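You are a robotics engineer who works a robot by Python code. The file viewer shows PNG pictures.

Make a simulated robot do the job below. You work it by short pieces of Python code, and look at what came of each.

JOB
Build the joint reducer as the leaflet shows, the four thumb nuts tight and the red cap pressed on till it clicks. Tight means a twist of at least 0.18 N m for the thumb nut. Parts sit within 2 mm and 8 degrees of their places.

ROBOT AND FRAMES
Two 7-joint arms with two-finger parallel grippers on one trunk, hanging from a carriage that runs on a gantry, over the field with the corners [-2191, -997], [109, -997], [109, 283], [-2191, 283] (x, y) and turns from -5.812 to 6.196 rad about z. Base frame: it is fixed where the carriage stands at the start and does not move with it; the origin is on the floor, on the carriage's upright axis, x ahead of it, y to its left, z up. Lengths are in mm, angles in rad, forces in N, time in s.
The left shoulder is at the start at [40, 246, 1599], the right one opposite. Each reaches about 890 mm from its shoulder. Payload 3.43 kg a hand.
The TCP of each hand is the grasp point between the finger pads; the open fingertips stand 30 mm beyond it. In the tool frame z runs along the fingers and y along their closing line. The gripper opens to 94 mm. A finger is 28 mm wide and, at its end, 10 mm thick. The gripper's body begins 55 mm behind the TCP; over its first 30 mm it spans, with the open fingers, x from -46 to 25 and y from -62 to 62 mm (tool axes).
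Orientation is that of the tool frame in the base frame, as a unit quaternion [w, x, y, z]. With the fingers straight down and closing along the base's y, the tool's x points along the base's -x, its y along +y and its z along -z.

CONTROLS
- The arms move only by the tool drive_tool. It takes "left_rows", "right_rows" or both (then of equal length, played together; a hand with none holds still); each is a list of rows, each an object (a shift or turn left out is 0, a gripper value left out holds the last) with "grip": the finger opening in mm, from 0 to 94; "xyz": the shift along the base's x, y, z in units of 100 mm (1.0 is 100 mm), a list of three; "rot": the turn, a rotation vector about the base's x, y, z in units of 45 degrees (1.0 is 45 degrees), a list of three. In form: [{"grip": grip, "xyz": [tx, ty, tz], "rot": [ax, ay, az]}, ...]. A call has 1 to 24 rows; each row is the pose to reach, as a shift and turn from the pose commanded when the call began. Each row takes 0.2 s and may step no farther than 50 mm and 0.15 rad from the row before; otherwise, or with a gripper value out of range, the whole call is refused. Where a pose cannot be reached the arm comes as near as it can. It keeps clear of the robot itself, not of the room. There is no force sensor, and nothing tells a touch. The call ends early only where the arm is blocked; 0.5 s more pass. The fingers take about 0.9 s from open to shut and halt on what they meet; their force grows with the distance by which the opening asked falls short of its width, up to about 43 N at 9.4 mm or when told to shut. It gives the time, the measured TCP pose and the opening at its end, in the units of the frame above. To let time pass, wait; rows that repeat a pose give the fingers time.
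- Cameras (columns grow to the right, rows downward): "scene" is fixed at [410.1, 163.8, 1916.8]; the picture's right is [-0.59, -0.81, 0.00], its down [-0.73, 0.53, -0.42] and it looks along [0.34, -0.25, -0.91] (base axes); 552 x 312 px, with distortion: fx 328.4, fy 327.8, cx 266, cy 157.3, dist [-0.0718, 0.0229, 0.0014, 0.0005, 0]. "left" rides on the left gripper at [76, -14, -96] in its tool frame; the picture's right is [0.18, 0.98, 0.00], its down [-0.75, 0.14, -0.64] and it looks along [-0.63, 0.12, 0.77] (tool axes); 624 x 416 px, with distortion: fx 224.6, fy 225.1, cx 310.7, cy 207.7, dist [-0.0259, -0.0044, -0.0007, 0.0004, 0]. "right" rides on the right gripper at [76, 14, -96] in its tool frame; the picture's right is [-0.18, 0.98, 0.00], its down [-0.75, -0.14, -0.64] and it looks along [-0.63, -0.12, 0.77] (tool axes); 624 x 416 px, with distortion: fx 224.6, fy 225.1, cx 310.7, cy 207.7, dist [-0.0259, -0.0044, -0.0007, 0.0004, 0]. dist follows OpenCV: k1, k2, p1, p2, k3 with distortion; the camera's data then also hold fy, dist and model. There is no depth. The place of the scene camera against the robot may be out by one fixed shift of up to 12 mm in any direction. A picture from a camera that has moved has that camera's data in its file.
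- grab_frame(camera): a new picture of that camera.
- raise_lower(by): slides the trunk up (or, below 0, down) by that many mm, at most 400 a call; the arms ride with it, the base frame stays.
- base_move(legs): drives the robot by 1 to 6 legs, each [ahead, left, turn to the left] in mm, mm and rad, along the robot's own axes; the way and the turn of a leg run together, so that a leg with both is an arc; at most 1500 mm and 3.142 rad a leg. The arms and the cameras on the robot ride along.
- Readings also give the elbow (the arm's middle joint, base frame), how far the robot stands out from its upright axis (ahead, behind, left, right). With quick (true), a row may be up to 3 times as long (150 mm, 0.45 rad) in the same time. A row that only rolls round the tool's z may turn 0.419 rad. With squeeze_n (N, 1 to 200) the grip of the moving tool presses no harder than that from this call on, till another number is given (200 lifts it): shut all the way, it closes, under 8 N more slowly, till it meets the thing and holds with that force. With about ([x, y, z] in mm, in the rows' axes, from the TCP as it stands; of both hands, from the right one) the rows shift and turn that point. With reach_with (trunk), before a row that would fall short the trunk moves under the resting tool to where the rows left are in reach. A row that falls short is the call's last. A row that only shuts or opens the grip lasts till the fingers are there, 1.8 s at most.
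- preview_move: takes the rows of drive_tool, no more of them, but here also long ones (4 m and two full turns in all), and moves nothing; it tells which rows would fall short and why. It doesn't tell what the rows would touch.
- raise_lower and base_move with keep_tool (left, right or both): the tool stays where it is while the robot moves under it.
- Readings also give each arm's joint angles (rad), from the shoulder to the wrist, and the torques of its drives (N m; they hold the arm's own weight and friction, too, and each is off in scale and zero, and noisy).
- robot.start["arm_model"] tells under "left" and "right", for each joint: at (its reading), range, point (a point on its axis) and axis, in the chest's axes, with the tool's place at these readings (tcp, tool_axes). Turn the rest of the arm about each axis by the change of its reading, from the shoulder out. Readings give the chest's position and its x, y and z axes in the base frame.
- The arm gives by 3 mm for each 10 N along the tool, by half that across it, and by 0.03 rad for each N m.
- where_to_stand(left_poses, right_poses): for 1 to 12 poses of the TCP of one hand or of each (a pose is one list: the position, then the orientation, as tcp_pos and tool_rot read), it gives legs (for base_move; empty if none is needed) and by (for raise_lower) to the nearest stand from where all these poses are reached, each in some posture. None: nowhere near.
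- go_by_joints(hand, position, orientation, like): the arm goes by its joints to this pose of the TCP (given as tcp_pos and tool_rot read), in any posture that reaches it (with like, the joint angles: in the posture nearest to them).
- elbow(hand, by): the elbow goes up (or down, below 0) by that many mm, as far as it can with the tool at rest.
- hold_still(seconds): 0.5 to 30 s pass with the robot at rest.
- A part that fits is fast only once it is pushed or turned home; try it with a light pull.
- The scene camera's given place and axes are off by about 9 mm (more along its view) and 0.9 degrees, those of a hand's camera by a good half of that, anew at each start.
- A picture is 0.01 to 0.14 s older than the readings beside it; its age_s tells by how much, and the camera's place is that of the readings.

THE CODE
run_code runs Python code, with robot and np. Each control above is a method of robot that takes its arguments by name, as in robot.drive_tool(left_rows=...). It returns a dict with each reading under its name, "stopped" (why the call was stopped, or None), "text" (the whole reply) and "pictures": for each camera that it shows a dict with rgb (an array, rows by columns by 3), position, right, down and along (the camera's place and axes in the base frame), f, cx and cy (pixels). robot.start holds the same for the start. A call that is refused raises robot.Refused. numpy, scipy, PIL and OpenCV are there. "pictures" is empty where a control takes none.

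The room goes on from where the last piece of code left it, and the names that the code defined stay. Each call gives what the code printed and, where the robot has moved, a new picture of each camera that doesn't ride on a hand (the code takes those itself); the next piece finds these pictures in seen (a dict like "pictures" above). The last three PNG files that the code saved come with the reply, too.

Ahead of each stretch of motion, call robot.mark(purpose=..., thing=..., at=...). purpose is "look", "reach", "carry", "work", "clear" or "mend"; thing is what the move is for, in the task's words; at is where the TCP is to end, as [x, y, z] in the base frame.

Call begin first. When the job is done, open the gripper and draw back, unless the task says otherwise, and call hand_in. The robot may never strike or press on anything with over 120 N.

Request:
begin()

```text
The code runs in /workdir/runs/start0.
clock: 0.0
left_tcp_pos: [429.8, 171.7, 1110.7]
left_tool_rot: [0.0, 0.001, 1.0, 0.0]
left_finger_gap: 93.8
left_joint angles: [0.016, -0.009, -0.178, 1.751, -0.031, -1.768, 0.208]
left_joint torques: [11.35, -2.0, -0.43, 10.51, -0.08, -0.04, -0.05]
left_elbow: [74.5, 239.5, 1262.2]
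right_tcp_pos: [463.0, -226.4, 1111.3]
right_tool_rot: [0.0, 0.0, 1.0, -0.001]
right_finger_gap: 94.1
right_joint angles: [0.093, 0.007, -0.068, 1.669, 0.066, -1.761, 0.003]
right_joint torques: [12.9, -0.22, -0.75, 9.15, -0.03, -0.08, 0.09]
right_elbow: [100.4, -245.3, 1263.9]
trunk travel left (down, up): [-752.0, 29.0]
robot x, y, heading: [-1.9, -2.4, -0.003]
stands out: [508.0, 94.0, 304.0, 304.0]
chest position: [1.0, 0.9, 1598.0]
chest axes: [[1.0, 0.0, 0.0], [0.0, 1.0, 0.0], [0.0, 0.0, 1.0]]
at 0 s; pictures: scene
```

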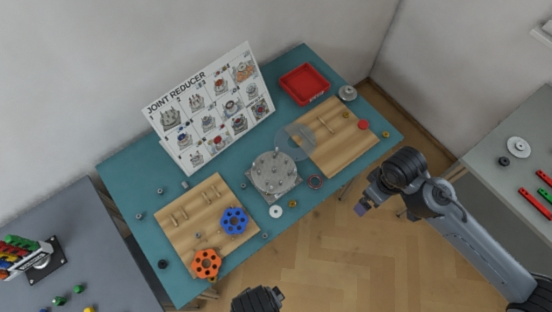

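```python
import json
from PIL import Image
s=robot.start
print({k:(v if k not in('pictures','text') else '...') for k,v in s.items()})
for k,p in s['pictures'].items():
    print(k,{a:b for a,b in p.items() if a!='rgb'})
def save(p,name,scale=1,crop=None):
    im=Image.fromarray(np.asarray(p['rgb']).astype(np.uint8))
    if crop: im=im.crop(crop)
    if scale!=1: im=im.resize((int(im.width*scale),int(im.height*scale)),Image.LANCZOS)
    im.save(name)
P={}
for c in ['left','right','scene']:
    r=robot.grab_frame(camera=c)
    P[c]=r['pictures'][c]
    print(c,{a:b for a,b in P[c].items() if a!='rgb'})
save(P['scene'],'s.png',4,(80,20,420,312))
save(P['left'],'l.png',2)
save(P['right'],'r.png',2)
```

```text
{'stopped': None, 'text': '...', 'clock': 0.0, 'left_tcp_pos': [429.8, 171.7, 1110.7], 'left_tool_rot': [0.0, 0.001, 1.0, 0.0], 'left_finger_gap': 93.8, 'left_joint angles': [0.016, -0.009, -0.178, 1.751, -0.031, -1.768, 0.208], 'left_joint torques': [11.35, -2.0, -0.43, 10.51, -0.08, -0.04, -0.05], 'left_elbow': [74.5, 239.5, 1262.2], 'right_tcp_pos': [463.0, -226.4, 1111.3], 'right_tool_rot': [0.0, 0.0, 1.0, -0.001], 'right_finger_gap': 94.1, 'right_joint angles': [0.093, 0.007, -0.068, 1.669, 0.066, -1.761, 0.003], 'right_joint torques': [12.9, -0.22, -0.75, 9.15, -0.03, -0.08, 0.09], 'right_elbow': [100.4, -245.3, 1263.9], 'trunk travel left (down, up)': [-752.0, 29.0], 'robot x, y, heading': [-1.9, -2.4, -0.003], 'stands out': [508.0, 94.0, 304.0, 304.0], 'chest position': [1.0, 0.9, 1598.0], 'chest axes': [[1.0, 0.0, 0.0], [0.0, 1.0, 0.0], [0.0, 0.0, 1.0]], 'pictures': '...', 'arm_model': {'left': {'at': [0.01553, -0.00908, -0.17767, 1.75039, -0.03142, -1.76732, 0.20839], 'range': [[-1.15192, 2.96706], [-0.40143, 2.56563], [-2.56563, 2.56563], [0.03491, 2.51327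], [-1.46608, 1.46608], [-2.00713, 2.00713], [-3.00197, 3.00197]], 'point': [[40.0, 173.2, 0.0], [40.0, 246.2, 0.0], [41.6, 245.3, -101.6], [76.1, 237.6, -338.2], [355.3, 187.6, -313.6], [430.3, 171.7, -298.3], [430.3, 171.7, -353.3]], 'axis': [[0.0, -1.0, 0.0], [0.9999, 0.0, 0.0156], [-0.0156, 0.009, 0.9998], [-0.1768, -0.9842, 0.0061], [-0.1911, 0.0404, 0.9807], [-0.207, -0.9783, 0.0], [-0.0001, 0.0, 1.0]], 'slides': [False, False, False, False, False, False, False], 'tcp': [430.3, 171.7, -488.3], 'tool_axes': [[-1.0, 0.0001, -0.0001], [0.0001, 1.0, 0.0], [0.0001, 0.0, -1.0]]}, 'right': {'at': [0.09268, 0.00611, -0.06859, 1.66941, 0.06545, -1.76191, 0.00349], 'range': [[-1.15192, 2.96706], [-0.40143, 2.56563], [-2.56563, 2.56563], [0.03491, 2.51327], [-1.46608, 1.46608], [-2.00713, 2.00713], [-3.00197, 3.00197]], 'point': [[40.0, -173.2, 0.0], [40.0, -246.2, 0.0], [49.4, -246.8, -101.2], [102.4, -246.1, -334.4], [385.6, -226.6, -311.5], [462.3, -226.4, -296.7], [462.3, -226.4, -351.7]], 'axis': [[0.0, -1.0, 0.0], [-0.9957, 0.0, -0.0925], [0.0925, -0.0062, -0.9957], [0.0676, -0.9976, 0.0125], [0.1899, 0.0006, -0.9818], [0.0034, -1.0, 0.0], [-0.0001, 0.0, -1.0]], 'slides': [False, False, False, False, False, False, False], 'tcp': [462.3, -226.4, -486.7], 'tool_axes': [[-1.0, 0.0001, 0.0001], [0.0001, 1.0, 0.0], [-0.0001, 0.0, -1.0]]}}}
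scene {'position': array([ 410.1,  163.8, 1916.8]), 'right': array([-0.5893, -0.8079,  0.    ]), 'down': array([-0.7316,  0.5336, -0.4244]), 'along': array([ 0.3429, -0.2501, -0.9055]), 'f': 328.4, 'cx': 266.0, 'cy': 157.3, 'fy': 327.8, 'dist': array([-0.0718,  0.0229,  0.0014,  0.0005,  0.    ]), 'model': 'radial', 'age_s': 0.114}
right {'position': array([ 385.5, -211.8, 1208.8]), 'right': array([1.843e-01, 9.829e-01, 5.000e-04]), 'down': array([ 0.7538, -0.1417,  0.6416]), 'along': array([ 0.6307, -0.1179, -0.767 ]), 'f': 224.6, 'cx': 310.7, 'cy': 207.7, 'fy': 225.1, 'dist': array([-0.0259, -0.0044, -0.0007,  0.0004,  0.    ]), 'model': 'radial', 'age_s': 0.141}
left {'position': array([ 353.7,  159.3, 1207.2]), 'right': array([-1.841e-01,  9.829e-01, -1.000e-04]), 'down': array([0.7526, 0.141 , 0.6431]), 'along': array([ 0.6322,  0.1183, -0.7657]), 'f': 224.6, 'cx': 310.7, 'cy': 207.7, 'fy': 225.1, 'dist': array([-0.0259, -0.0044, -0.0007,  0.0004,  0.    ]), 'model': 'radial', 'age_s': 0.134}
left {'position': array([ 353.7,  159.3, 1207.2]), 'right': array([-1.841e-01,  9.829e-01, -1.000e-04]), 'down': array([0.7526, 0.141 , 0.6431]), 'along': array([ 0.6322,  0.1183, -0.7657]), 'f': 224.6, 'cx': 310.7, 'cy': 207.7, 'fy': 225.1, 'dist': array([-0.0259, -0.0044, -0.0007,  0.0004,  0.    ]), 'model': 'radial', 'age_s': 0.134}
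right {'position': array([ 385.5, -211.8, 1208.8]), 'right': array([1.843e-01, 9.829e-01, 5.000e-04]), 'down': array([ 0.7538, -0.1417,  0.6416]), 'along': array([ 0.6307, -0.1179, -0.767 ]), 'f': 224.6, 'cx': 310.7, 'cy': 207.7, 'fy': 225.1, 'dist': array([-0.0259, -0.0044, -0.0007,  0.0004,  0.    ]), 'model': 'radial', 'age_s': 0.141}
scene {'position': array([ 410.1,  163.8, 1916.8]), 'right': array([-0.5893, -0.8079,  0.    ]), 'down': array([-0.7316,  0.5336, -0.4244]), 'along': array([ 0.3429, -0.2501, -0.9055]), 'f': 328.4, 'cx': 266.0, 'cy': 157.3, 'fy': 327.8, 'dist': array([-0.0718,  0.0229,  0.0014,  0.0005,  0.    ]), 'model': 'radial', 'age_s': 0.114}
at 0 s; pictures: s.png, l.png, r.png
```

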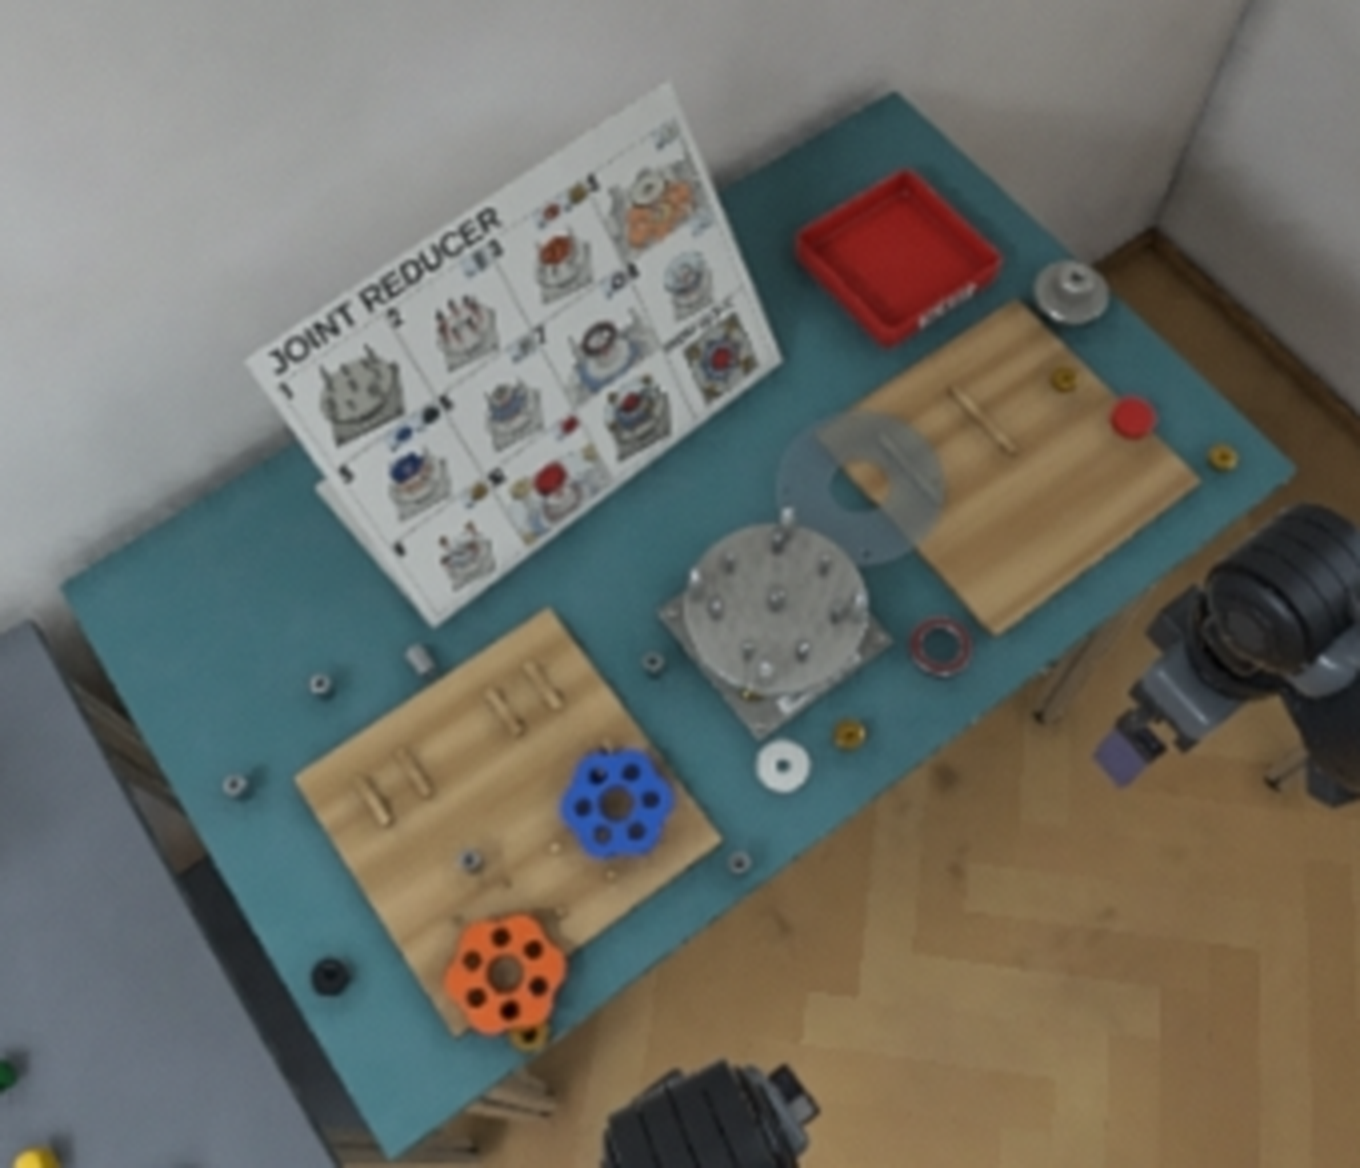

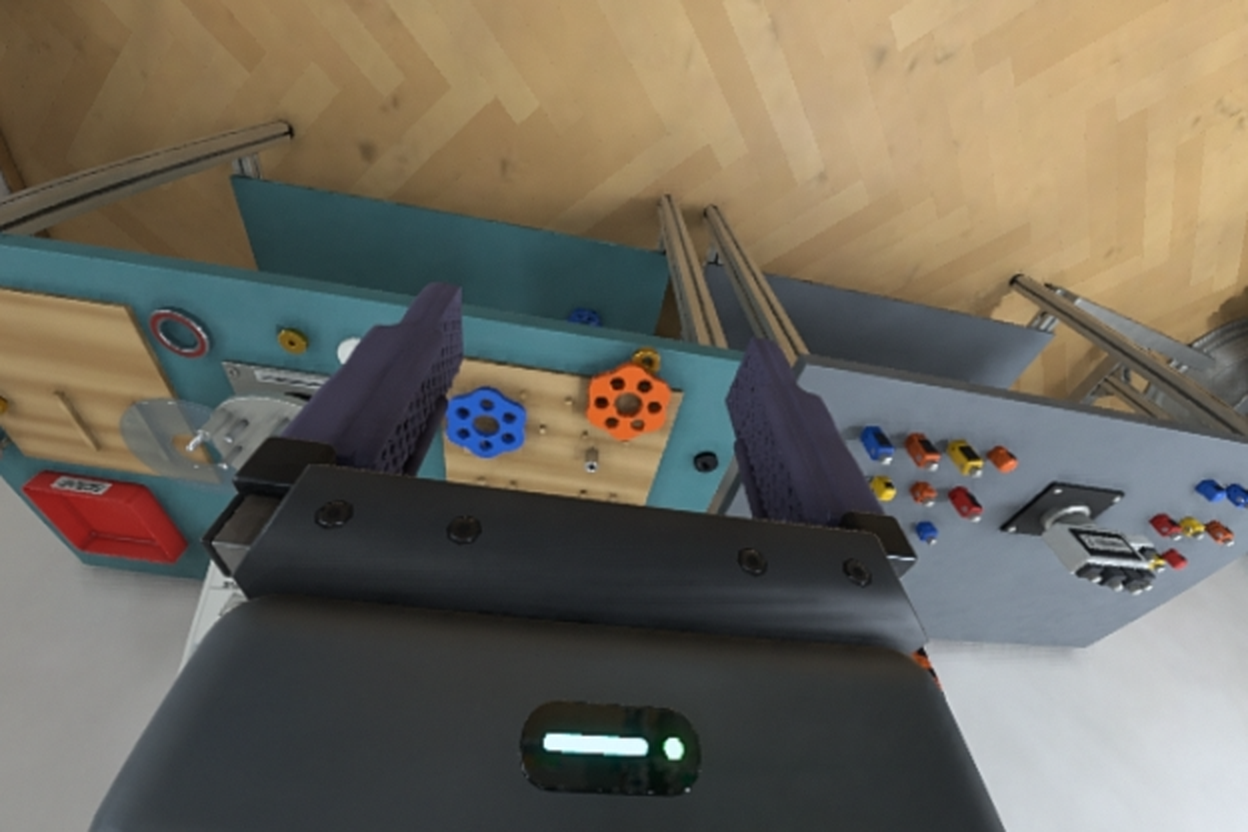

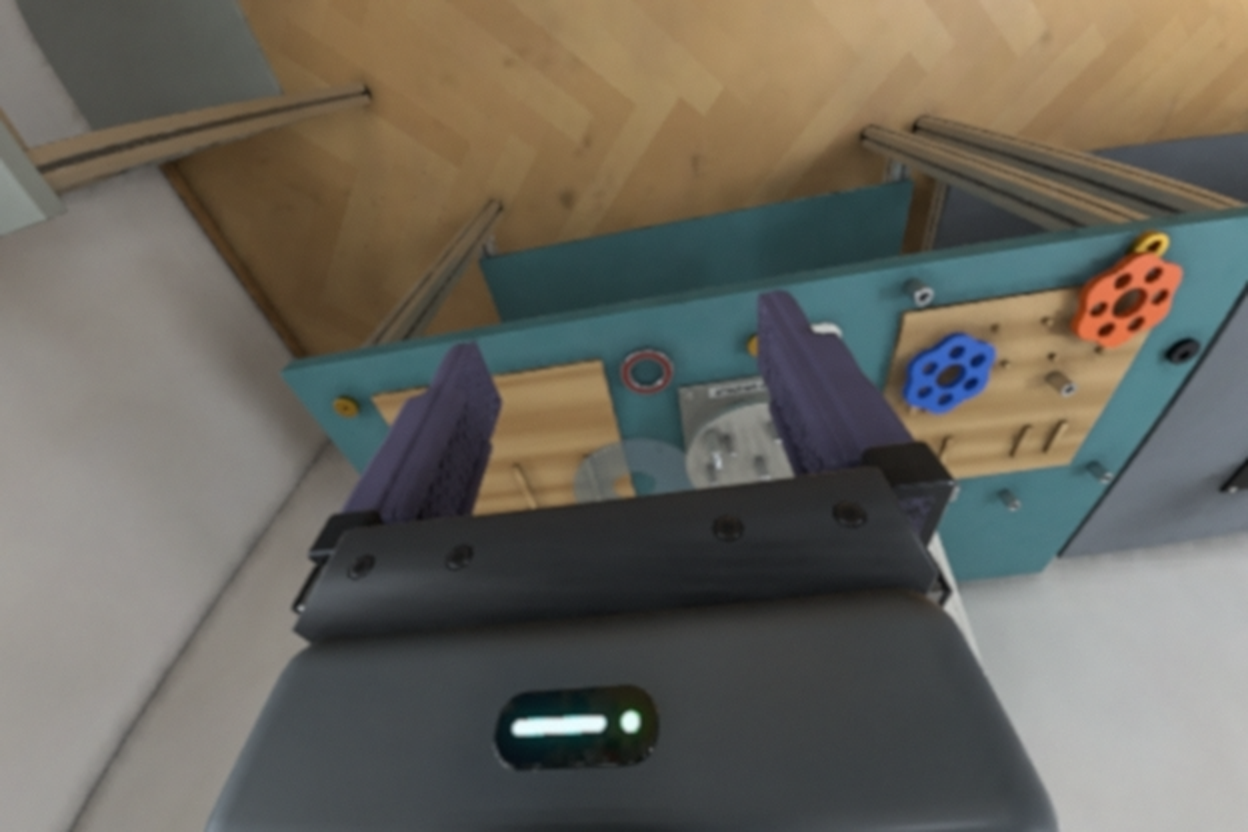

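```python
import cv2
from scipy.spatial.transform import Rotation as Rot
from scipy.optimize import least_squares
def Kof(p): return np.array([[p['f'],0,p['cx']],[0,p.get('fy',p['f']),p['cy']],[0,0,1.]])
def Rof(p):
    R=np.array([p['right'],p['down'],p['along']],float)
    U,_,Vt=np.linalg.svd(R); return U@Vt
def ray(p,u,v):
    n=cv2.undistortPointsIter(np.array([[[u,v]]],float),Kof(p),np.array(p['dist'],float),None,None,(3,100,1e-9))[0,0]
    d=Rof(p).T@np.array([n[0],n[1],1.]); return np.array(p['position'],float),d/np.linalg.norm(d)
def onz(p,u,v,z):
    o,d=ray(p,u,v); return o+d*(z-o[2])/d[2]
def proj(p,X):
    X=np.asarray(X,float); sh=X.shape
    C=(X.reshape(-1,3)-np.array(p['position']))@Rof(p).T
    x=C[:,0]/C[:,2]; y=C[:,1]/C[:,2]; k1,k2,p1,p2,k3=p['dist']; r2=x*x+y*y
    rad=1+k1*r2+k2*r2**2+k3*r2**3
    xd=x*rad+2*p1*x*y+p2*(r2+2*x*x); yd=y*rad+p1*(r2+2*y*y)+2*p2*x*y
    uv=np.stack([p['f']*xd+p['cx'],p.get('fy',p['f'])*yd+p['cy']],1)
    uv[(C[:,2]<=1)|(r2>6)]=-1e4
    return uv.reshape(sh[:-1]+(2,))
def tri(obs):
    A=np.zeros((3,3));b=np.zeros(3)
    for p,u,v in obs:
        o,d=ray(p,u,v); M=np.eye(3)-np.outer(d,d); A+=M;b+=M@o
    X=np.linalg.solve(A,b)
    return X,[np.round(proj(p,X)-np.array([u,v]),1) for p,u,v in obs]
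def grab(c,n=1):
    ps=[robot.grab_frame(camera=c)['pictures'][c] for i in range(n)]
    p=dict(ps[-1]); p['rgb']=np.mean([np.asarray(q['rgb'],float) for q in ps],0); return p
S0=grab('scene',12); L0=grab('left',6); R0=grab('right',6)
def save(p,name,scale=1,crop=None,rot=False):
    a=np.clip(np.asarray(p['rgb'] if isinstance(p,dict) else p),0,255).astype(np.uint8)
    im=Image.fromarray(a)
    if crop: im=im.crop(crop)
    if scale!=1: im=im.resize((int(im.width*scale),int(im.height*scale)),Image.BICUBIC)
    if rot: im=im.rotate(180)
    im.save(name)
# triangulate
print('blue',tri([(S0,80+618/4-.4,20+803/4-.4),(L0,486/2,423/2),(R0,950/2,373/2)]))
print('orange',tri([(S0,80+506/4-.4,20+972/4-.4),(L0,628/2,402/2),(R0,1130/2,301/2)]))
print('bearing',tri([(S0,80+940/4-.4,20+646/4-.4),(L0,180/2,332/2),(R0,648/2,371/2)]))
print('nut',tri([(S0,80+849/4-.4,20+733/4-.4),(L0,292/2,341/2)]))
print('blk',tri([(S0,80+330/4-.4,20+975/4-.4),(L0,706/2,461/2),(R0,1184/2,351/2)]))
src=np.float32([[80+247/4,20+360/4],[80+668/4,20+84/4],[80+782/4,20+362/4],[80+436/4,20+626/4]])-0.4
H=cv2.getPerspectiveTransform(src,np.float32([[0,0],[1400,0],[1400,1000],[0,1000]]))
save(cv2.warpPerspective(S0['rgb'].astype(np.float32),H,(1400,1000),flags=cv2.INTER_CUBIC),'leaf.png')
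save(L0,'l.png',6,(200,120,400,260))
```

```text
blue (array([699.82282985,  78.03688396, 831.2217743 ]), [array([ 1.8, -2.9]), array([ 3. , -0.5]), array([ 2.7, -1.5])])
orange (array([641.09698636, 227.91611734, 831.9782427 ]), [array([ 1.4, -4. ]), array([ 3.6, -0.5]), array([ 2.9, -2.9])])
bearing (array([ 646.20869609, -229.17760672,  824.14635847]), [array([ 1.4, -1. ]), array([1.8, 0.7]), array([ 1.7, -1.1])])
nut (array([ 625.0188593 , -105.63737726,  841.54542223]), [array([0.9, 0.1]), array([1.6, 1.1])])
blk (array([729.1597564 , 346.76223486, 812.52475215]), [array([ 1.6, -4.7]), array([ 3.7, -0.7]), array([ 2.6, -2.6])])
at 0 s; pictures: leaf.png, l.png
```

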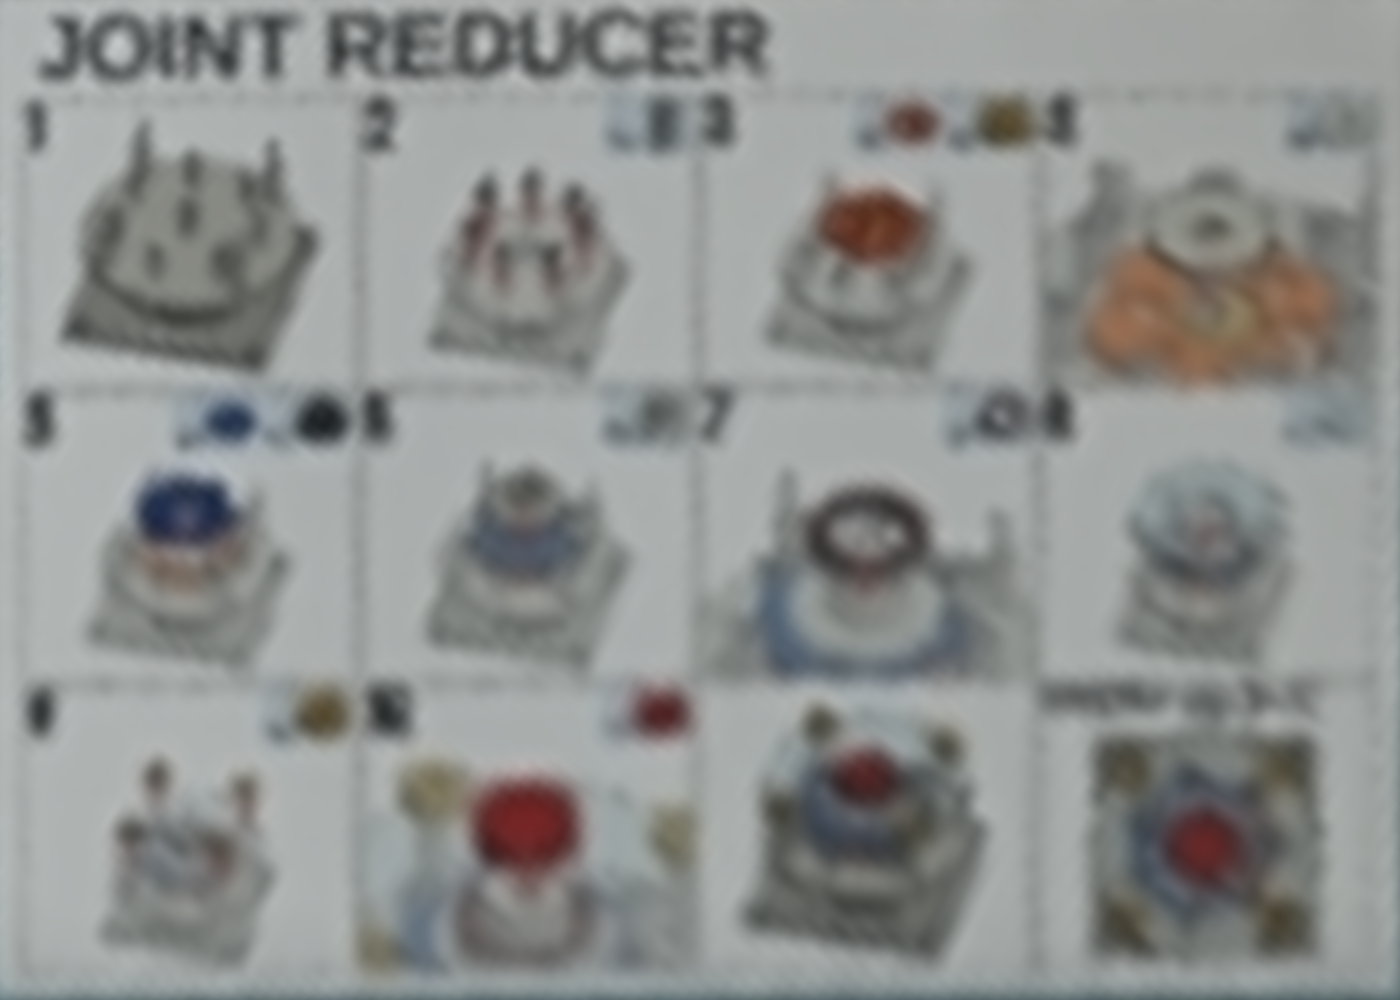

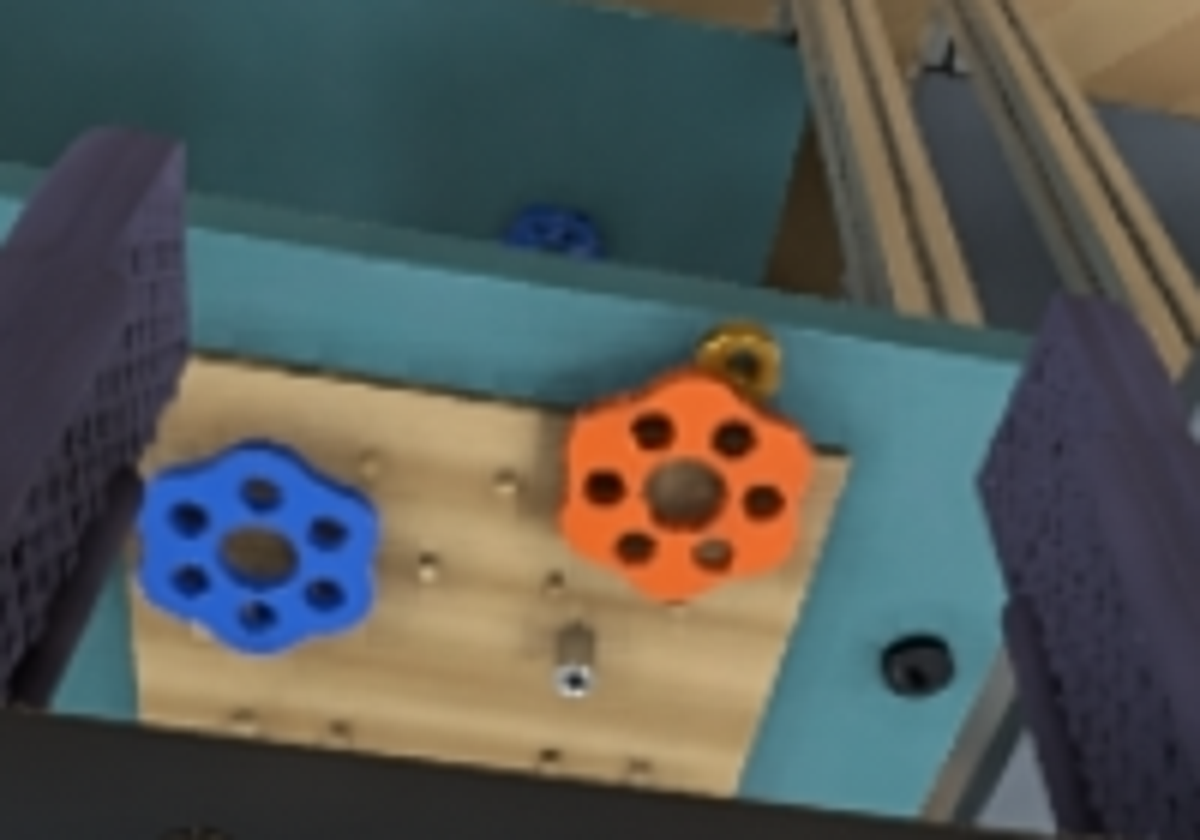

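```python
def ortho(p,z,x0,x1,y0,y1,res=1.0,grid=50,name=None,draw=True):
    # up = +x, left = +y
    xs=np.arange(x1,x0,-res); ys=np.arange(y1,y0,-res)
    X,Y=np.meshgrid(xs,ys,indexing='ij')
    uv=proj(p,np.stack([X,Y,np.full_like(X,z)],-1)).astype(np.float32)
    im=cv2.remap(np.asarray(p['rgb'],np.float32),uv[...,0],uv[...,1],cv2.INTER_CUBIC)
    im=np.ascontiguousarray(np.clip(im,0,255).astype(np.uint8))
    if grid:
        for x in np.arange(np.ceil(x0/grid)*grid,x1,grid):
            r=int(round((x1-x)/res)); cv2.putText(im,str(int(x)),(0,r-2),0,0.4,(255,255,0),1)
            cv2.line(im,(0,r),(12,r),(255,255,0),1)
            for y in np.arange(np.ceil(y0/grid)*grid,y1,grid):
                c=int(round((y1-y)/res)); cv2.drawMarker(im,(c,r),(255,255,0),cv2.MARKER_CROSS,5,1)
        for y in np.arange(np.ceil(y0/grid)*grid,y1,grid):
            c=int(round((y1-y)/res)); cv2.putText(im,str(int(y)),(c-10,12),0,0.4,(255,255,0),1)
    if name: Image.fromarray(im).save(name)
    return im
ortho(S0,812,520,1200,-700,480,0.8,50,'o.png')
save(S0,'s.png',10,(230,110,330,230))
# leaflet corners
for nm,(u,v) in {'bl':(80+436/4,20+626/4),'br':(80+782/4,20+362/4)}.items(): print(nm,onz(S0,u,v,810))
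print(ray(S0,80+247/4,20+360/4),ray(S0,80+668/4,20+84/4))
```

```text
bl [931.9490995  129.90885287 810.        ]
br [ 974.09550564 -294.55881715  810.        ]
(array([ 410.1,  163.8, 1916.8]), array([ 0.62515366, -0.01724512, -0.78031116])) (array([ 410.1,  163.8, 1916.8]), array([ 0.60124307, -0.3704693 , -0.70799666]))
at 0 s; pictures: o.png, s.png
```

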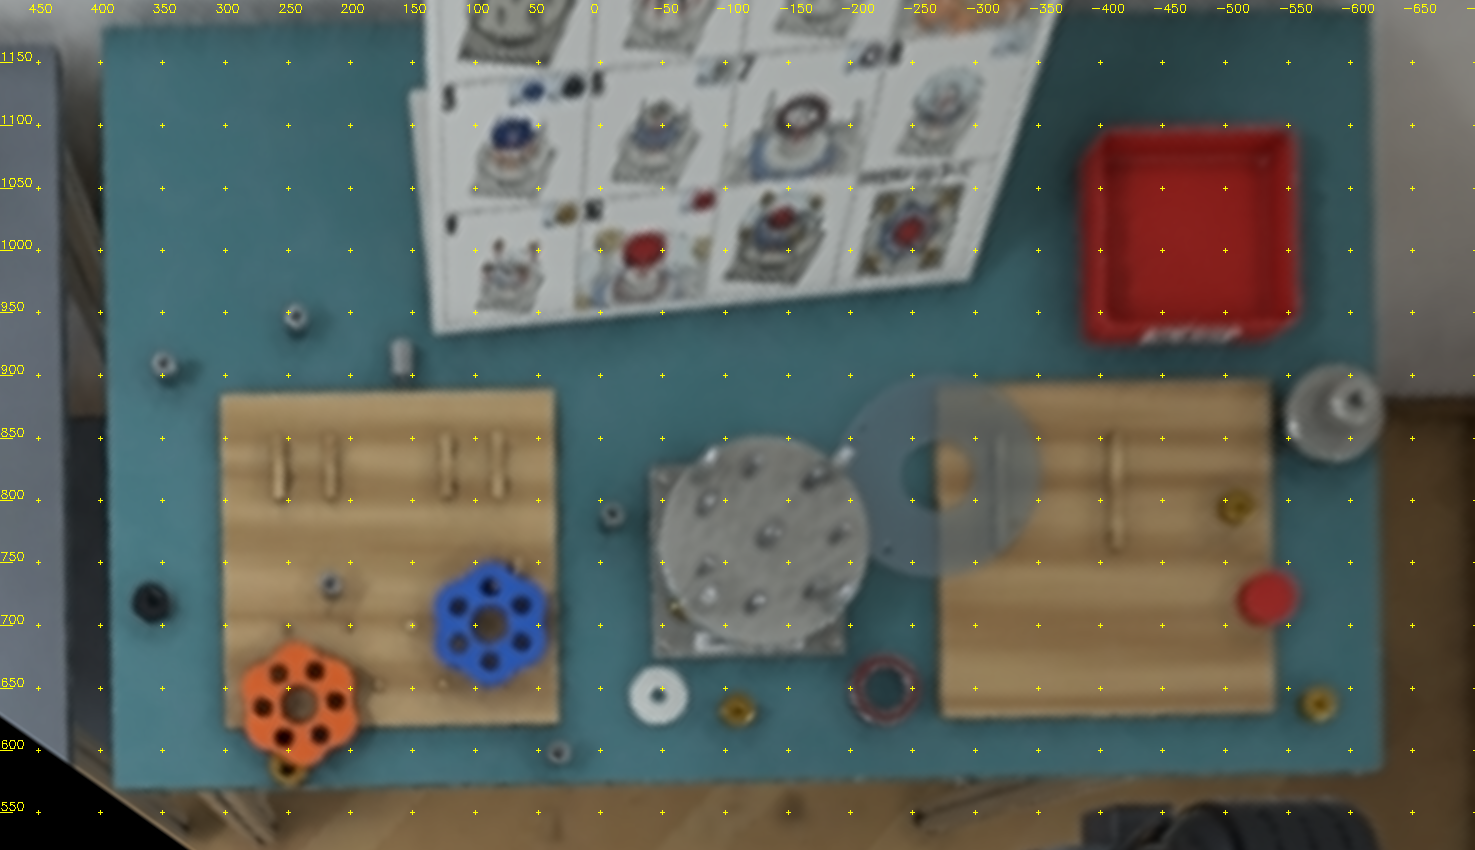

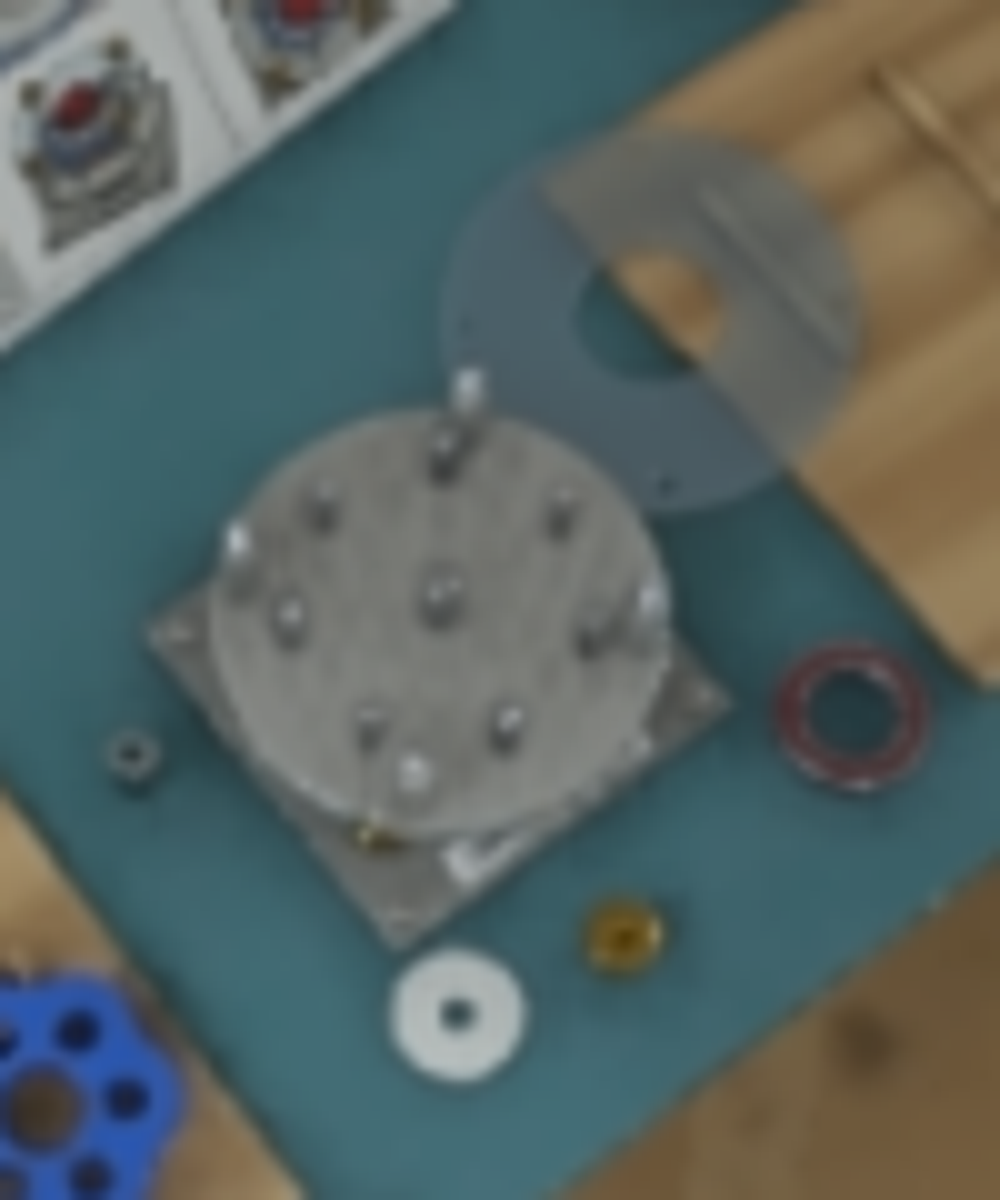

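```python
save(S0,'s.png',2.6)
ortho(S0,812,-400,1300,-1300,900,2,200,'o.png')
AM=robot.start['arm_model']
def fk(hand,q,full=False):
    m=AM[hand]; R=np.eye(3); t=np.zeros(3); pts=[]
    for i in range(7):
        a=np.array(m['axis'][i]);a=a/np.linalg.norm(a); p=np.array(m['point'][i])
        pts.append(R@p+t)
        Ri=Rot.from_rotvec(a*(q[i]-m['at'][i])).as_matrix()
        t=R@(p-Ri@p)+t; R=R@Ri
    T=R@np.array(m['tcp'])+t; A=R@np.array(m['tool_axes']).T
    return (T,A,np.array(pts)) if full else (T,A)
print(fk('left',np.zeros(7),True))
def q2R(q): return Rot.from_quat([q[1],q[2],q[3],q[0]]).as_matrix()
def R2q(R):
    x=Rot.from_matrix(R).as_quat(); return [float(x[3]),float(x[0]),float(x[1]),float(x[2])]
RD=np.diag([-1.,1,-1])
def Rz(d): return Rot.from_euler('z',d,degrees=True).as_matrix()
def Ry(d): return Rot.from_euler('y',d,degrees=True).as_matrix()
def Rx(d): return Rot.from_euler('x',d,degrees=True).as_matrix()
def Rt(yaw=0,tilt=0,roll=0): return Rz(yaw)@Ry(-tilt)@Rx(roll)@RD   # tilt>0: fingers point ahead
poses=[list(p)+R2q(Rt()) for p in [(905,345,850),(940,243,850),(715,358,850),(600,32,850),(760,-125,900),(760,-125,1000)]]
poses=[[float(a) for a in p] for p in poses]
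r=robot.where_to_stand(left_poses=poses); print(r['text'])
```

```text
(array([  40.12550541,  246.23881008, -889.94930506]), array([[-1.00000000e+00, -1.02669391e-04,  5.95128470e-05],
       [-1.02660516e-04,  9.99999989e-01,  1.49117593e-04],
       [-5.95281561e-05,  1.49101483e-04, -9.99999992e-01]]), array([[  40.        ,  173.2       ,    0.        ],
       [  40.        ,  246.2       ,    0.        ],
       [  40.02202276,  246.2226668 , -101.61657838],
       [  71.34234607,  246.207817  , -338.78347558],
       [  40.1006354 ,  246.23154906, -621.77067485],
       [  40.13307875,  246.21161943, -699.94930716],
       [  40.13097118,  246.21868194, -754.94930667]]))
legs: [[109.4, 150.0, 0.0], [0.0, 0.0, -1.047]]
by: -500.0
at 0 s; pictures: scene, s.png, o.png
```

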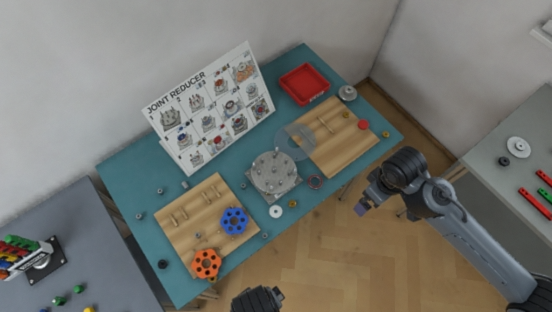

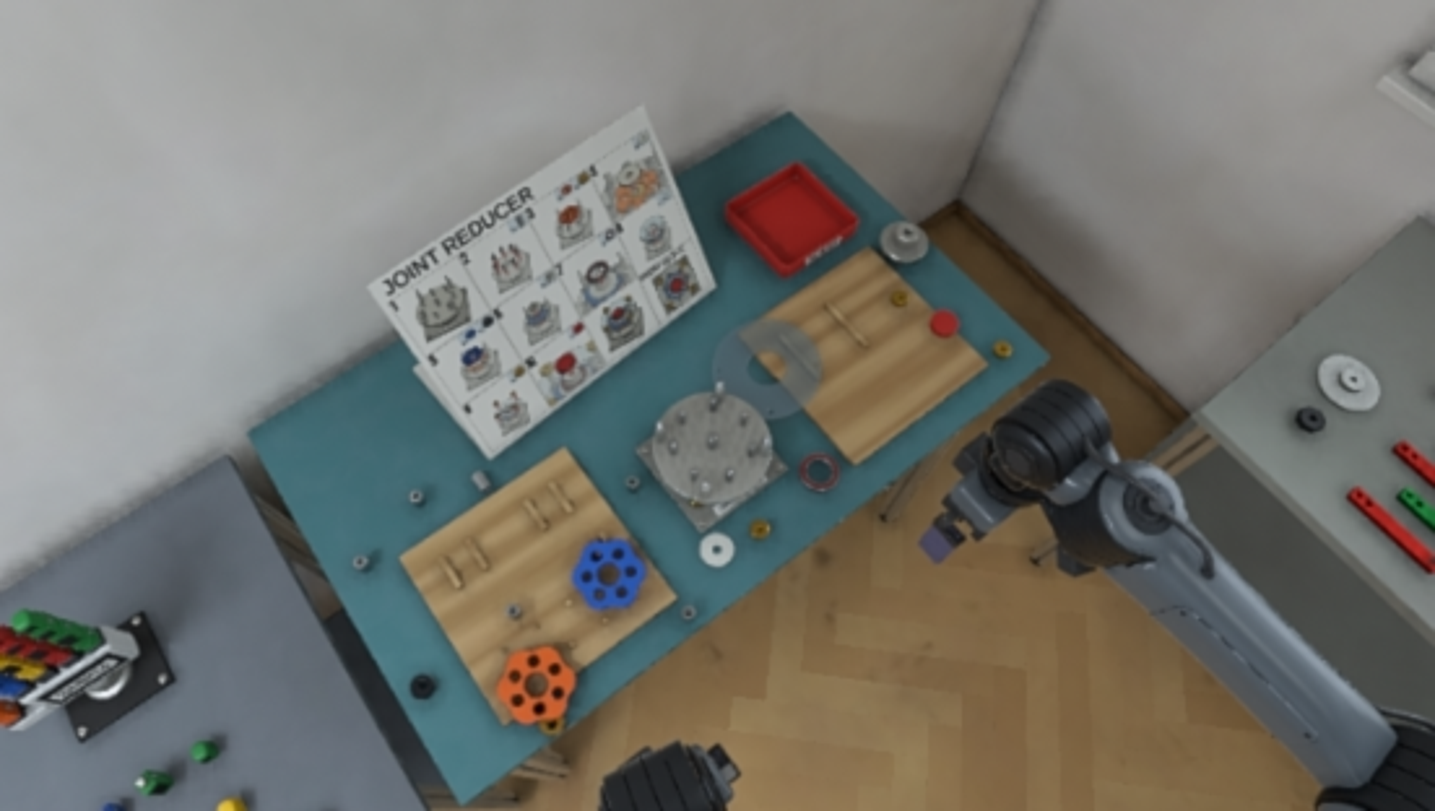

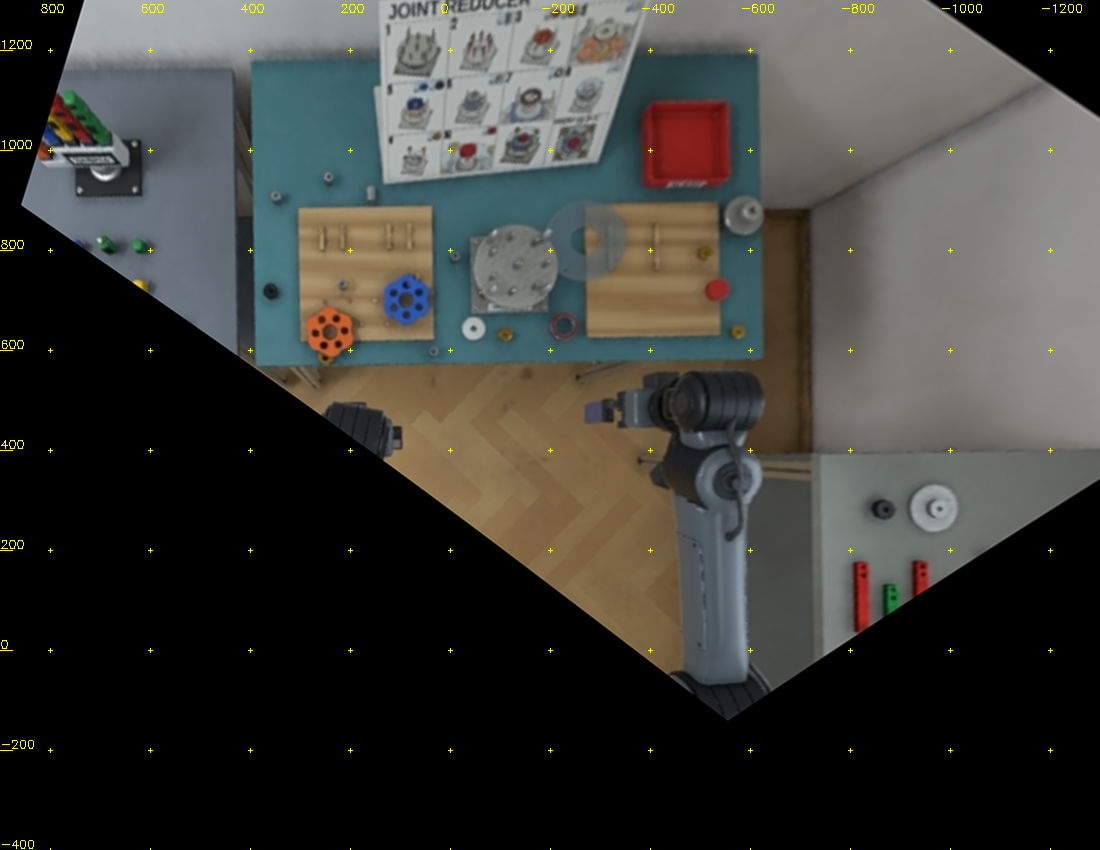

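```python
def ik(hand,pos,R,base,q0=None):
    bx,by,h,cz=base; Rb=Rz(h)
    p=Rb.T@(np.array(pos,float)-np.array([bx,by,cz])); Rr=Rb.T@R
    rg=np.array(AM[hand]['range']); best=None
    for q00 in ([q0] if q0 is not None else [[.5,.4,-.2,1.2,0,-1.5,0],[.9,.9,0,.8,0,-1.5,0],[.2,.5,.5,1.6,0,-1.5,0]]):
        q00=np.array(q00,float)
        def f(q):
            T,A=fk(hand,q); return np.r_[(T-p),200*Rot.from_matrix(A@Rr.T).as_rotvec(),0.5*(q-q00)]
        s=least_squares(f,q00,bounds=(rg[:,0]+.05,rg[:,1]-.05))
        e=np.linalg.norm(s.fun[:6])
        if best is None or e<best[0]-.05: best=(e,s.x)
    return best
tg=[(905,345,845),(940,243,845),(905,345,930),(715,358,840),(590,32,845),(585,240,840),(760,-125,890),(760,-125,1000),(640,-45,835)]
for base in [(105,0,-60,1250),(105,20,-45,1250),(105,20,-60,1300)]:
    print(base)
    for t in tg:
        e,q=ik('left',t,Rt(0),base); print('  ',t,round(e,1),np.round(q,2))
```

```text
(105, 0, -60, 1250)
   (905, 345, 845) 0.0 [ 0.1   0.77  1.43  0.89  0.02 -1.67 -0.44]
   (940, 243, 845) 0.0 [ 0.26  0.74  1.19  0.9   0.06 -1.67 -0.3 ]
   (905, 345, 930) 0.0 [ 0.1   0.81  1.41  1.06  0.05 -1.88 -0.46]
   (715, 358, 840) 0.0 [-0.05  0.25  1.64  1.68  0.09 -1.94 -0.68]
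   (590, 32, 845) 3.0 [-0.25 -0.26  0.79  2.33  0.   -1.96  0.22]
   (585, 240, 840) 4.0 [ 0.01 -0.26  1.6   2.24  0.   -1.96 -0.55]
   (760, -125, 890) 20.0 [ 0.24  0.15  0.56  1.76 -0.   -1.96  0.47]
   (760, -125, 1000) 73.5 [ 0.26  0.17  0.56  1.97 -0.   -1.96  0.47]
   (640, -45, 835) 3.8 [-0.12 -0.08  0.63  2.12  0.   -1.96  0.42]
(105, 20, -45, 1250)
   (905, 345, 845) 0.0 [ 0.44  0.67  0.92  0.88 -0.   -1.66 -0.29]
   (940, 243, 845) 0.0 [ 0.61  0.63  0.7   0.77  0.02 -1.62 -0.14]
   (905, 345, 930) 0.0 [ 0.47  0.7   0.88  1.05  0.06 -1.87 -0.33]
   (715, 358, 840) 0.0 [ 0.04  0.22  1.18  1.73  0.12 -1.95 -0.51]
   (590, 32, 845) 8.0 [-0.19 -0.07  0.34  2.19  0.   -1.96  0.44]
   (585, 240, 840) 3.8 [-0.14 -0.23  1.03  2.25  0.   -1.96 -0.26]
   (760, -125, 890) 2.1 [ 0.5   0.1   0.19  1.46  0.   -1.96  0.57]
   (760, -125, 1000) 56.3 [ 0.53  0.11  0.18  1.65 -0.   -1.96  0.57]
   (640, -45, 835) 2.4 [ 0.04  0.01  0.22  1.92  0.   -1.96  0.56]
(105, 20, -60, 1300)
   (905, 345, 845) 0.0 [ 0.12  0.74  1.4   0.8  -0.02 -1.55 -0.38]
   (940, 243, 845) 0.0 [ 0.28  0.72  1.16  0.78  0.02 -1.54 -0.24]
   (905, 345, 930) 0.0 [ 0.12  0.75  1.38  1.03  0.05 -1.78 -0.44]
   (715, 358, 840) 0.0 [-0.03  0.19  1.61  1.63  0.08 -1.82 -0.64]
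   (590, 32, 845) 0.0 [-0.38 -0.1   0.52  2.19  0.42 -1.84  0.12]
   (585, 240, 840) 0.0 [-0.17 -0.29  1.33  2.14  0.37 -1.84 -0.65]
   (760, -125, 890) 0.0 [ 0.23  0.25  0.36  1.6   0.41 -1.93  0.25]
   (760, -125, 1000) 47.8 [ 0.28  0.16  0.52  1.84 -0.   -1.96  0.51]
   (640, -45, 835) 0.0 [-0.18  0.05  0.39  1.97  0.44 -1.85  0.24]
at 0 s; pictures: none, as the robot has not moved
```

```python
tg=[(905,345,840),(940,243,840),(715,358,835),(590,32,840),(585,240,835),(760,-125,880),(760,-125,1000),(640,-45,830)]
for base in [(107,40,-60,1370),(107,40,-50,1350),(107,0,-60,1380),(107,60,-70,1380)]:
    print(base)
    for t in tg:
        e,q=ik('left',t,Rt(0),base); print('  ',t,round(e,1),np.round(q,2))
```

```text
(107, 40, -60, 1370)
   (905, 345, 840) 0.0 [ 0.13  0.8   1.34  0.49 -0.11 -1.29 -0.25]
   (940, 243, 840) 0.0 [ 0.35  0.81  1.07  0.38 -0.08 -1.25 -0.11]
   (715, 358, 835) 0.0 [-0.    0.14  1.6   1.48 -0.03 -1.62 -0.53]
   (590, 32, 840) 0.0 [-0.33 -0.16  0.51  1.99  0.4  -1.63  0.11]
   (585, 240, 835) 0.0 [-0.09 -0.35  1.35  1.97  0.32 -1.61 -0.64]
   (760, -125, 880) 0.0 [ 0.26  0.16  0.38  1.39  0.39 -1.7   0.25]
   (760, -125, 1000) 11.0 [ 0.3   0.16  0.48  1.66  0.   -1.96  0.54]
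   (640, -45, 830) 0.0 [-0.13 -0.03  0.4   1.75  0.42 -1.63  0.22]
(107, 40, -50, 1350)
   (905, 345, 840) 0.0 [ 0.36  0.72  1.02  0.57 -0.11 -1.36 -0.19]
   (940, 243, 840) 0.0 [ 0.62  0.74  0.73  0.33 -0.06 -1.26 -0.06]
   (715, 358, 835) 0.0 [ 0.03  0.13  1.32  1.55  0.02 -1.68 -0.47]
   (590, 32, 840) 0.0 [-0.27 -0.01  0.25  1.96  0.41 -1.71  0.22]
   (585, 240, 835) 0.0 [-0.2  -0.29  1.02  2.02  0.23 -1.67 -0.4 ]
   (760, -125, 880) 0.0 [ 0.41  0.13  0.17  1.27  0.36 -1.71  0.31]
   (760, -125, 1000) 10.9 [ 0.45  0.13  0.25  1.53  0.   -1.96  0.59]
   (640, -45, 830) 0.0 [-0.03  0.04  0.16  1.7   0.42 -1.69  0.3 ]
(107, 0, -60, 1380)
   (905, 345, 840) 7.4 [ 0.14  0.95  1.4   0.18 -0.   -1.12 -0.43]
   (940, 243, 840) 6.7 [ 0.37  0.91  1.12  0.18 -0.   -1.12 -0.25]
   (715, 358, 835) 0.0 [-0.02  0.21  1.69  1.37 -0.1  -1.57 -0.54]
   (590, 32, 840) 0.0 [-0.31 -0.25  0.68  1.98  0.34 -1.59 -0.01]
   (585, 240, 835) 0.0 [-0.   -0.31  1.58  1.9   0.09 -1.59 -0.61]
   (760, -125, 880) 0.0 [ 0.2   0.15  0.47  1.44  0.37 -1.69  0.19]
   (760, -125, 1000) 10.1 [ 0.24  0.15  0.56  1.72  0.   -1.96  0.47]
   (640, -45, 830) 0.0 [-0.16 -0.08  0.52  1.78  0.37 -1.6   0.14]
(107, 60, -70, 1380)
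   (905, 345, 840) 0.0 [-0.09  0.82  1.65  0.44 -0.11 -1.25 -0.3 ]
   (940, 243, 840) 0.0 [ 0.11  0.83  1.39  0.41 -0.07 -1.24 -0.15]
   (715, 358, 835) 0.0 [-0.04  0.14  1.84  1.45 -0.06 -1.59 -0.56]
   (590, 32, 840) 0.0 [-0.3  -0.29  0.75  2.    0.4  -1.58  0.03]
   (585, 240, 835) 0.0 [ 0.   -0.35  1.6   1.94  0.47 -1.59 -0.85]
   (760, -125, 880) 0.0 [ 0.17  0.18  0.58  1.45  0.41 -1.7   0.21]
   (760, -125, 1000) 10.5 [ 0.21  0.18  0.69  1.73  0.   -1.96  0.52]
   (640, -45, 830) 0.0 [-0.16 -0.1   0.62  1.78  0.43 -1.6   0.17]
at 0 s; pictures: none, as the robot has not moved
```

```python
from scipy.spatial.transform import Slerp
ST={'last':robot.start}; CMD={}
def sync(r,hands=('left','right')):
    for h in hands: CMD[h]=[np.array(r[h+'_tcp_pos'],float),q2R(r[h+'_tool_rot'])]
def rep(r,h='left'):
    ST['last']=r
    R=q2R(r[h+'_tool_rot']); d=np.array(r[h+'_tcp_pos'])-CMD[h][0]
    print('t',r['clock'],'tcp',r[h+'_tcp_pos'],'err',np.round(d,1),'roterr',np.round(np.degrees(Rot.from_matrix(R@CMD[h][1].T).as_rotvec()),2),'gap',r[h+'_finger_gap'],'q',np.round(r[h+'_joint angles'],2),'chest',r['chest position'],'stopped',r['stopped'])
def mkrows(h,wps,step=40,astep=0.13):
    # wps: list of (pos,R or None,grip or None[,step])
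    p0,R0=CMD[h]; p,R=p0,R0; rows=[]; poses=[]
    for w in wps:
        p1=np.array(w[0],float) if w[0] is not None else p; R1=w[1] if len(w)>1 and w[1] is not None else R; g=w[2] if len(w)>2 else None
        st=w[3] if len(w)>3 else step
        rv=Rot.from_matrix(R1@R.T).as_rotvec()
        n=max(1,int(np.ceil(np.linalg.norm(p1-p)/st-1e-6)),int(np.ceil(np.linalg.norm(rv)/astep-1e-6)))
        for i in range(1,n+1):
            poses.append((p+(p1-p)*i/n,Rot.from_rotvec(rv*i/n).as_matrix()@R,g))
        p,R=p1,R1
    return poses
def torows(h,poses):
    p0,R0=CMD[h]; rows=[]; prev=np.zeros(3)
    for p,R,g in poses:
        rv=Rot.from_matrix(R@R0.T).as_rotvec()
        n=np.linalg.norm(rv)
        if n>1e-6:
            alt=rv*(1-2*np.pi/n)
            if np.linalg.norm(alt-prev)<np.linalg.norm(rv-prev): rv=alt
        prev=rv
        d={'xyz':[float(a) for a in (p-p0)/100],'rot':[float(a) for a in rv/(np.pi/4)]}
        if g is not None: d['grip']=float(g)
        rows.append(d)
    return rows
def play(h,poses,quiet=False,**kw):
    while poses:
        ch,poses=poses[:24],poses[24:]
        r=robot.drive_tool(**{h+'_rows':torows(h,ch)},**kw)
        CMD[h]=[ch[-1][0],ch[-1][1]]; ST['last']=r
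        if r['stopped'] or 'short' in r['text']:
            print(r['text']); break
    if not quiet: rep(r,h)
    return r
def go(h,wps,step=40,quiet=False,**kw): return play(h,mkrows(h,wps,step),quiet,**kw)
def pv(h,wps,step=100):
    ps=mkrows(h,wps,step,0.4); r=robot.preview_move(**{h+'_rows':torows(h,ps[:24])}); print(r['text'][:900]); return r
V={}
def shot(name,c='left',n=4):
    p=grab(c,n); r=ST['last']
    if c!='scene':
        p['tcp']=np.array(r[c+'_tcp_pos']); p['R']=q2R(r[c+'_tool_rot']); p['cmd']=[CMD[c][0].copy(),CMD[c][1].copy()]; p['q']=np.array(r[c+'_joint angles']); p['gap']=r[c+'_finger_gap']; p['chest']=(r['chest position'],r['chest axes'])
    p['cam']=c; V[name]=p; return p
sync(robot.start)
for nm,p,c in (('L0',L0,'left'),('R0',R0,'right')):
    p['tcp']=np.array(robot.start[c+'_tcp_pos']); p['R']=q2R(robot.start[c+'_tool_rot']); p['cam']=c; p['cmd']=[CMD[c][0].copy(),CMD[c][1].copy()]; V[nm]=p
robot.mark(purpose='look',thing='leaflet',at=[905,-84,1075])
r=robot.base_move(legs=[[72,99,-1.012]]); print(r['text']); sync(r); ST['last']=r
pv('left',[((905,-84,1075),Rt(5,52))])
```

```text
clock: 3.1
left_tcp_pos: [481.1, -220.2, 1110.5]
left_tool_rot: [0.0, 0.48, 0.877, 0.0]
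left_finger_gap: 93.8
left_joint angles: [0.016, -0.009, -0.178, 1.751, -0.031, -1.768, 0.208]
left_joint torques: [10.71, -2.76, -0.33, 10.61, -0.08, 0.0, -0.07]
left_elbow: [342.6, 114.6, 1261.4]
right_tcp_pos: [162.9, -462.6, 1112.6]
right_tool_rot: [0.0, 0.48, 0.877, 0.001]
right_finger_gap: 94.1
right_joint angles: [0.093, 0.005, -0.068, 1.67, 0.066, -1.761, 0.003]
right_joint torques: [13.2, 0.42, -0.77, 9.04, 0.06, -0.09, 0.08]
right_elbow: [-44.4, -171.8, 1265.4]
trunk travel left (down, up): [-752.0, 29.0]
robot x, y, heading: [108.9, 49.8, -1.003]
stands out: [508.0, 94.0, 304.0, 304.0]
chest position: [104.3, 48.4, 1597.8]
chest axes: [[0.5386, -0.8426, -0.0001], [0.8426, 0.5386, -0.0001], [0.0001, 0.0, 1.0]]
every row is in reach
at 3 s; pictures: scene
```

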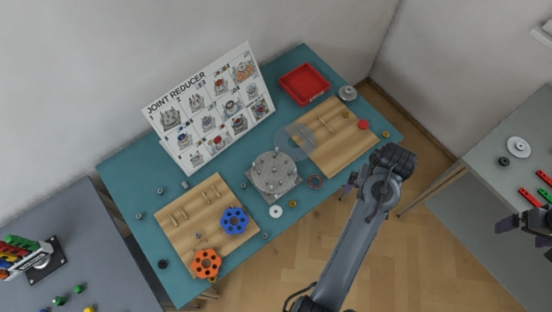

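```python
shot('a0'); save(V['a0'],'a0.png',2,rot=True)
robot.mark(purpose='look',thing='leaflet',at=[905,-84,1075])
go('left',[((905,-84,1075),Rt(5,52))],step=45)
shot('a1',n=8); save(V['a1'],'a1.png',2.4,rot=True)
```

```text
t 5.8 tcp [906.0, -87.0, 1072.0] err [ 1. -3. -3.] roterr [-0.27  0.24 -0.03] gap 93.8 q [ 0.28  0.43 -0.17  0.99  0.54 -0.78  0.77] chest [104.4, 48.5, 1597.8] stopped None
at 6 s; pictures: scene, a0.png, a1.png
```

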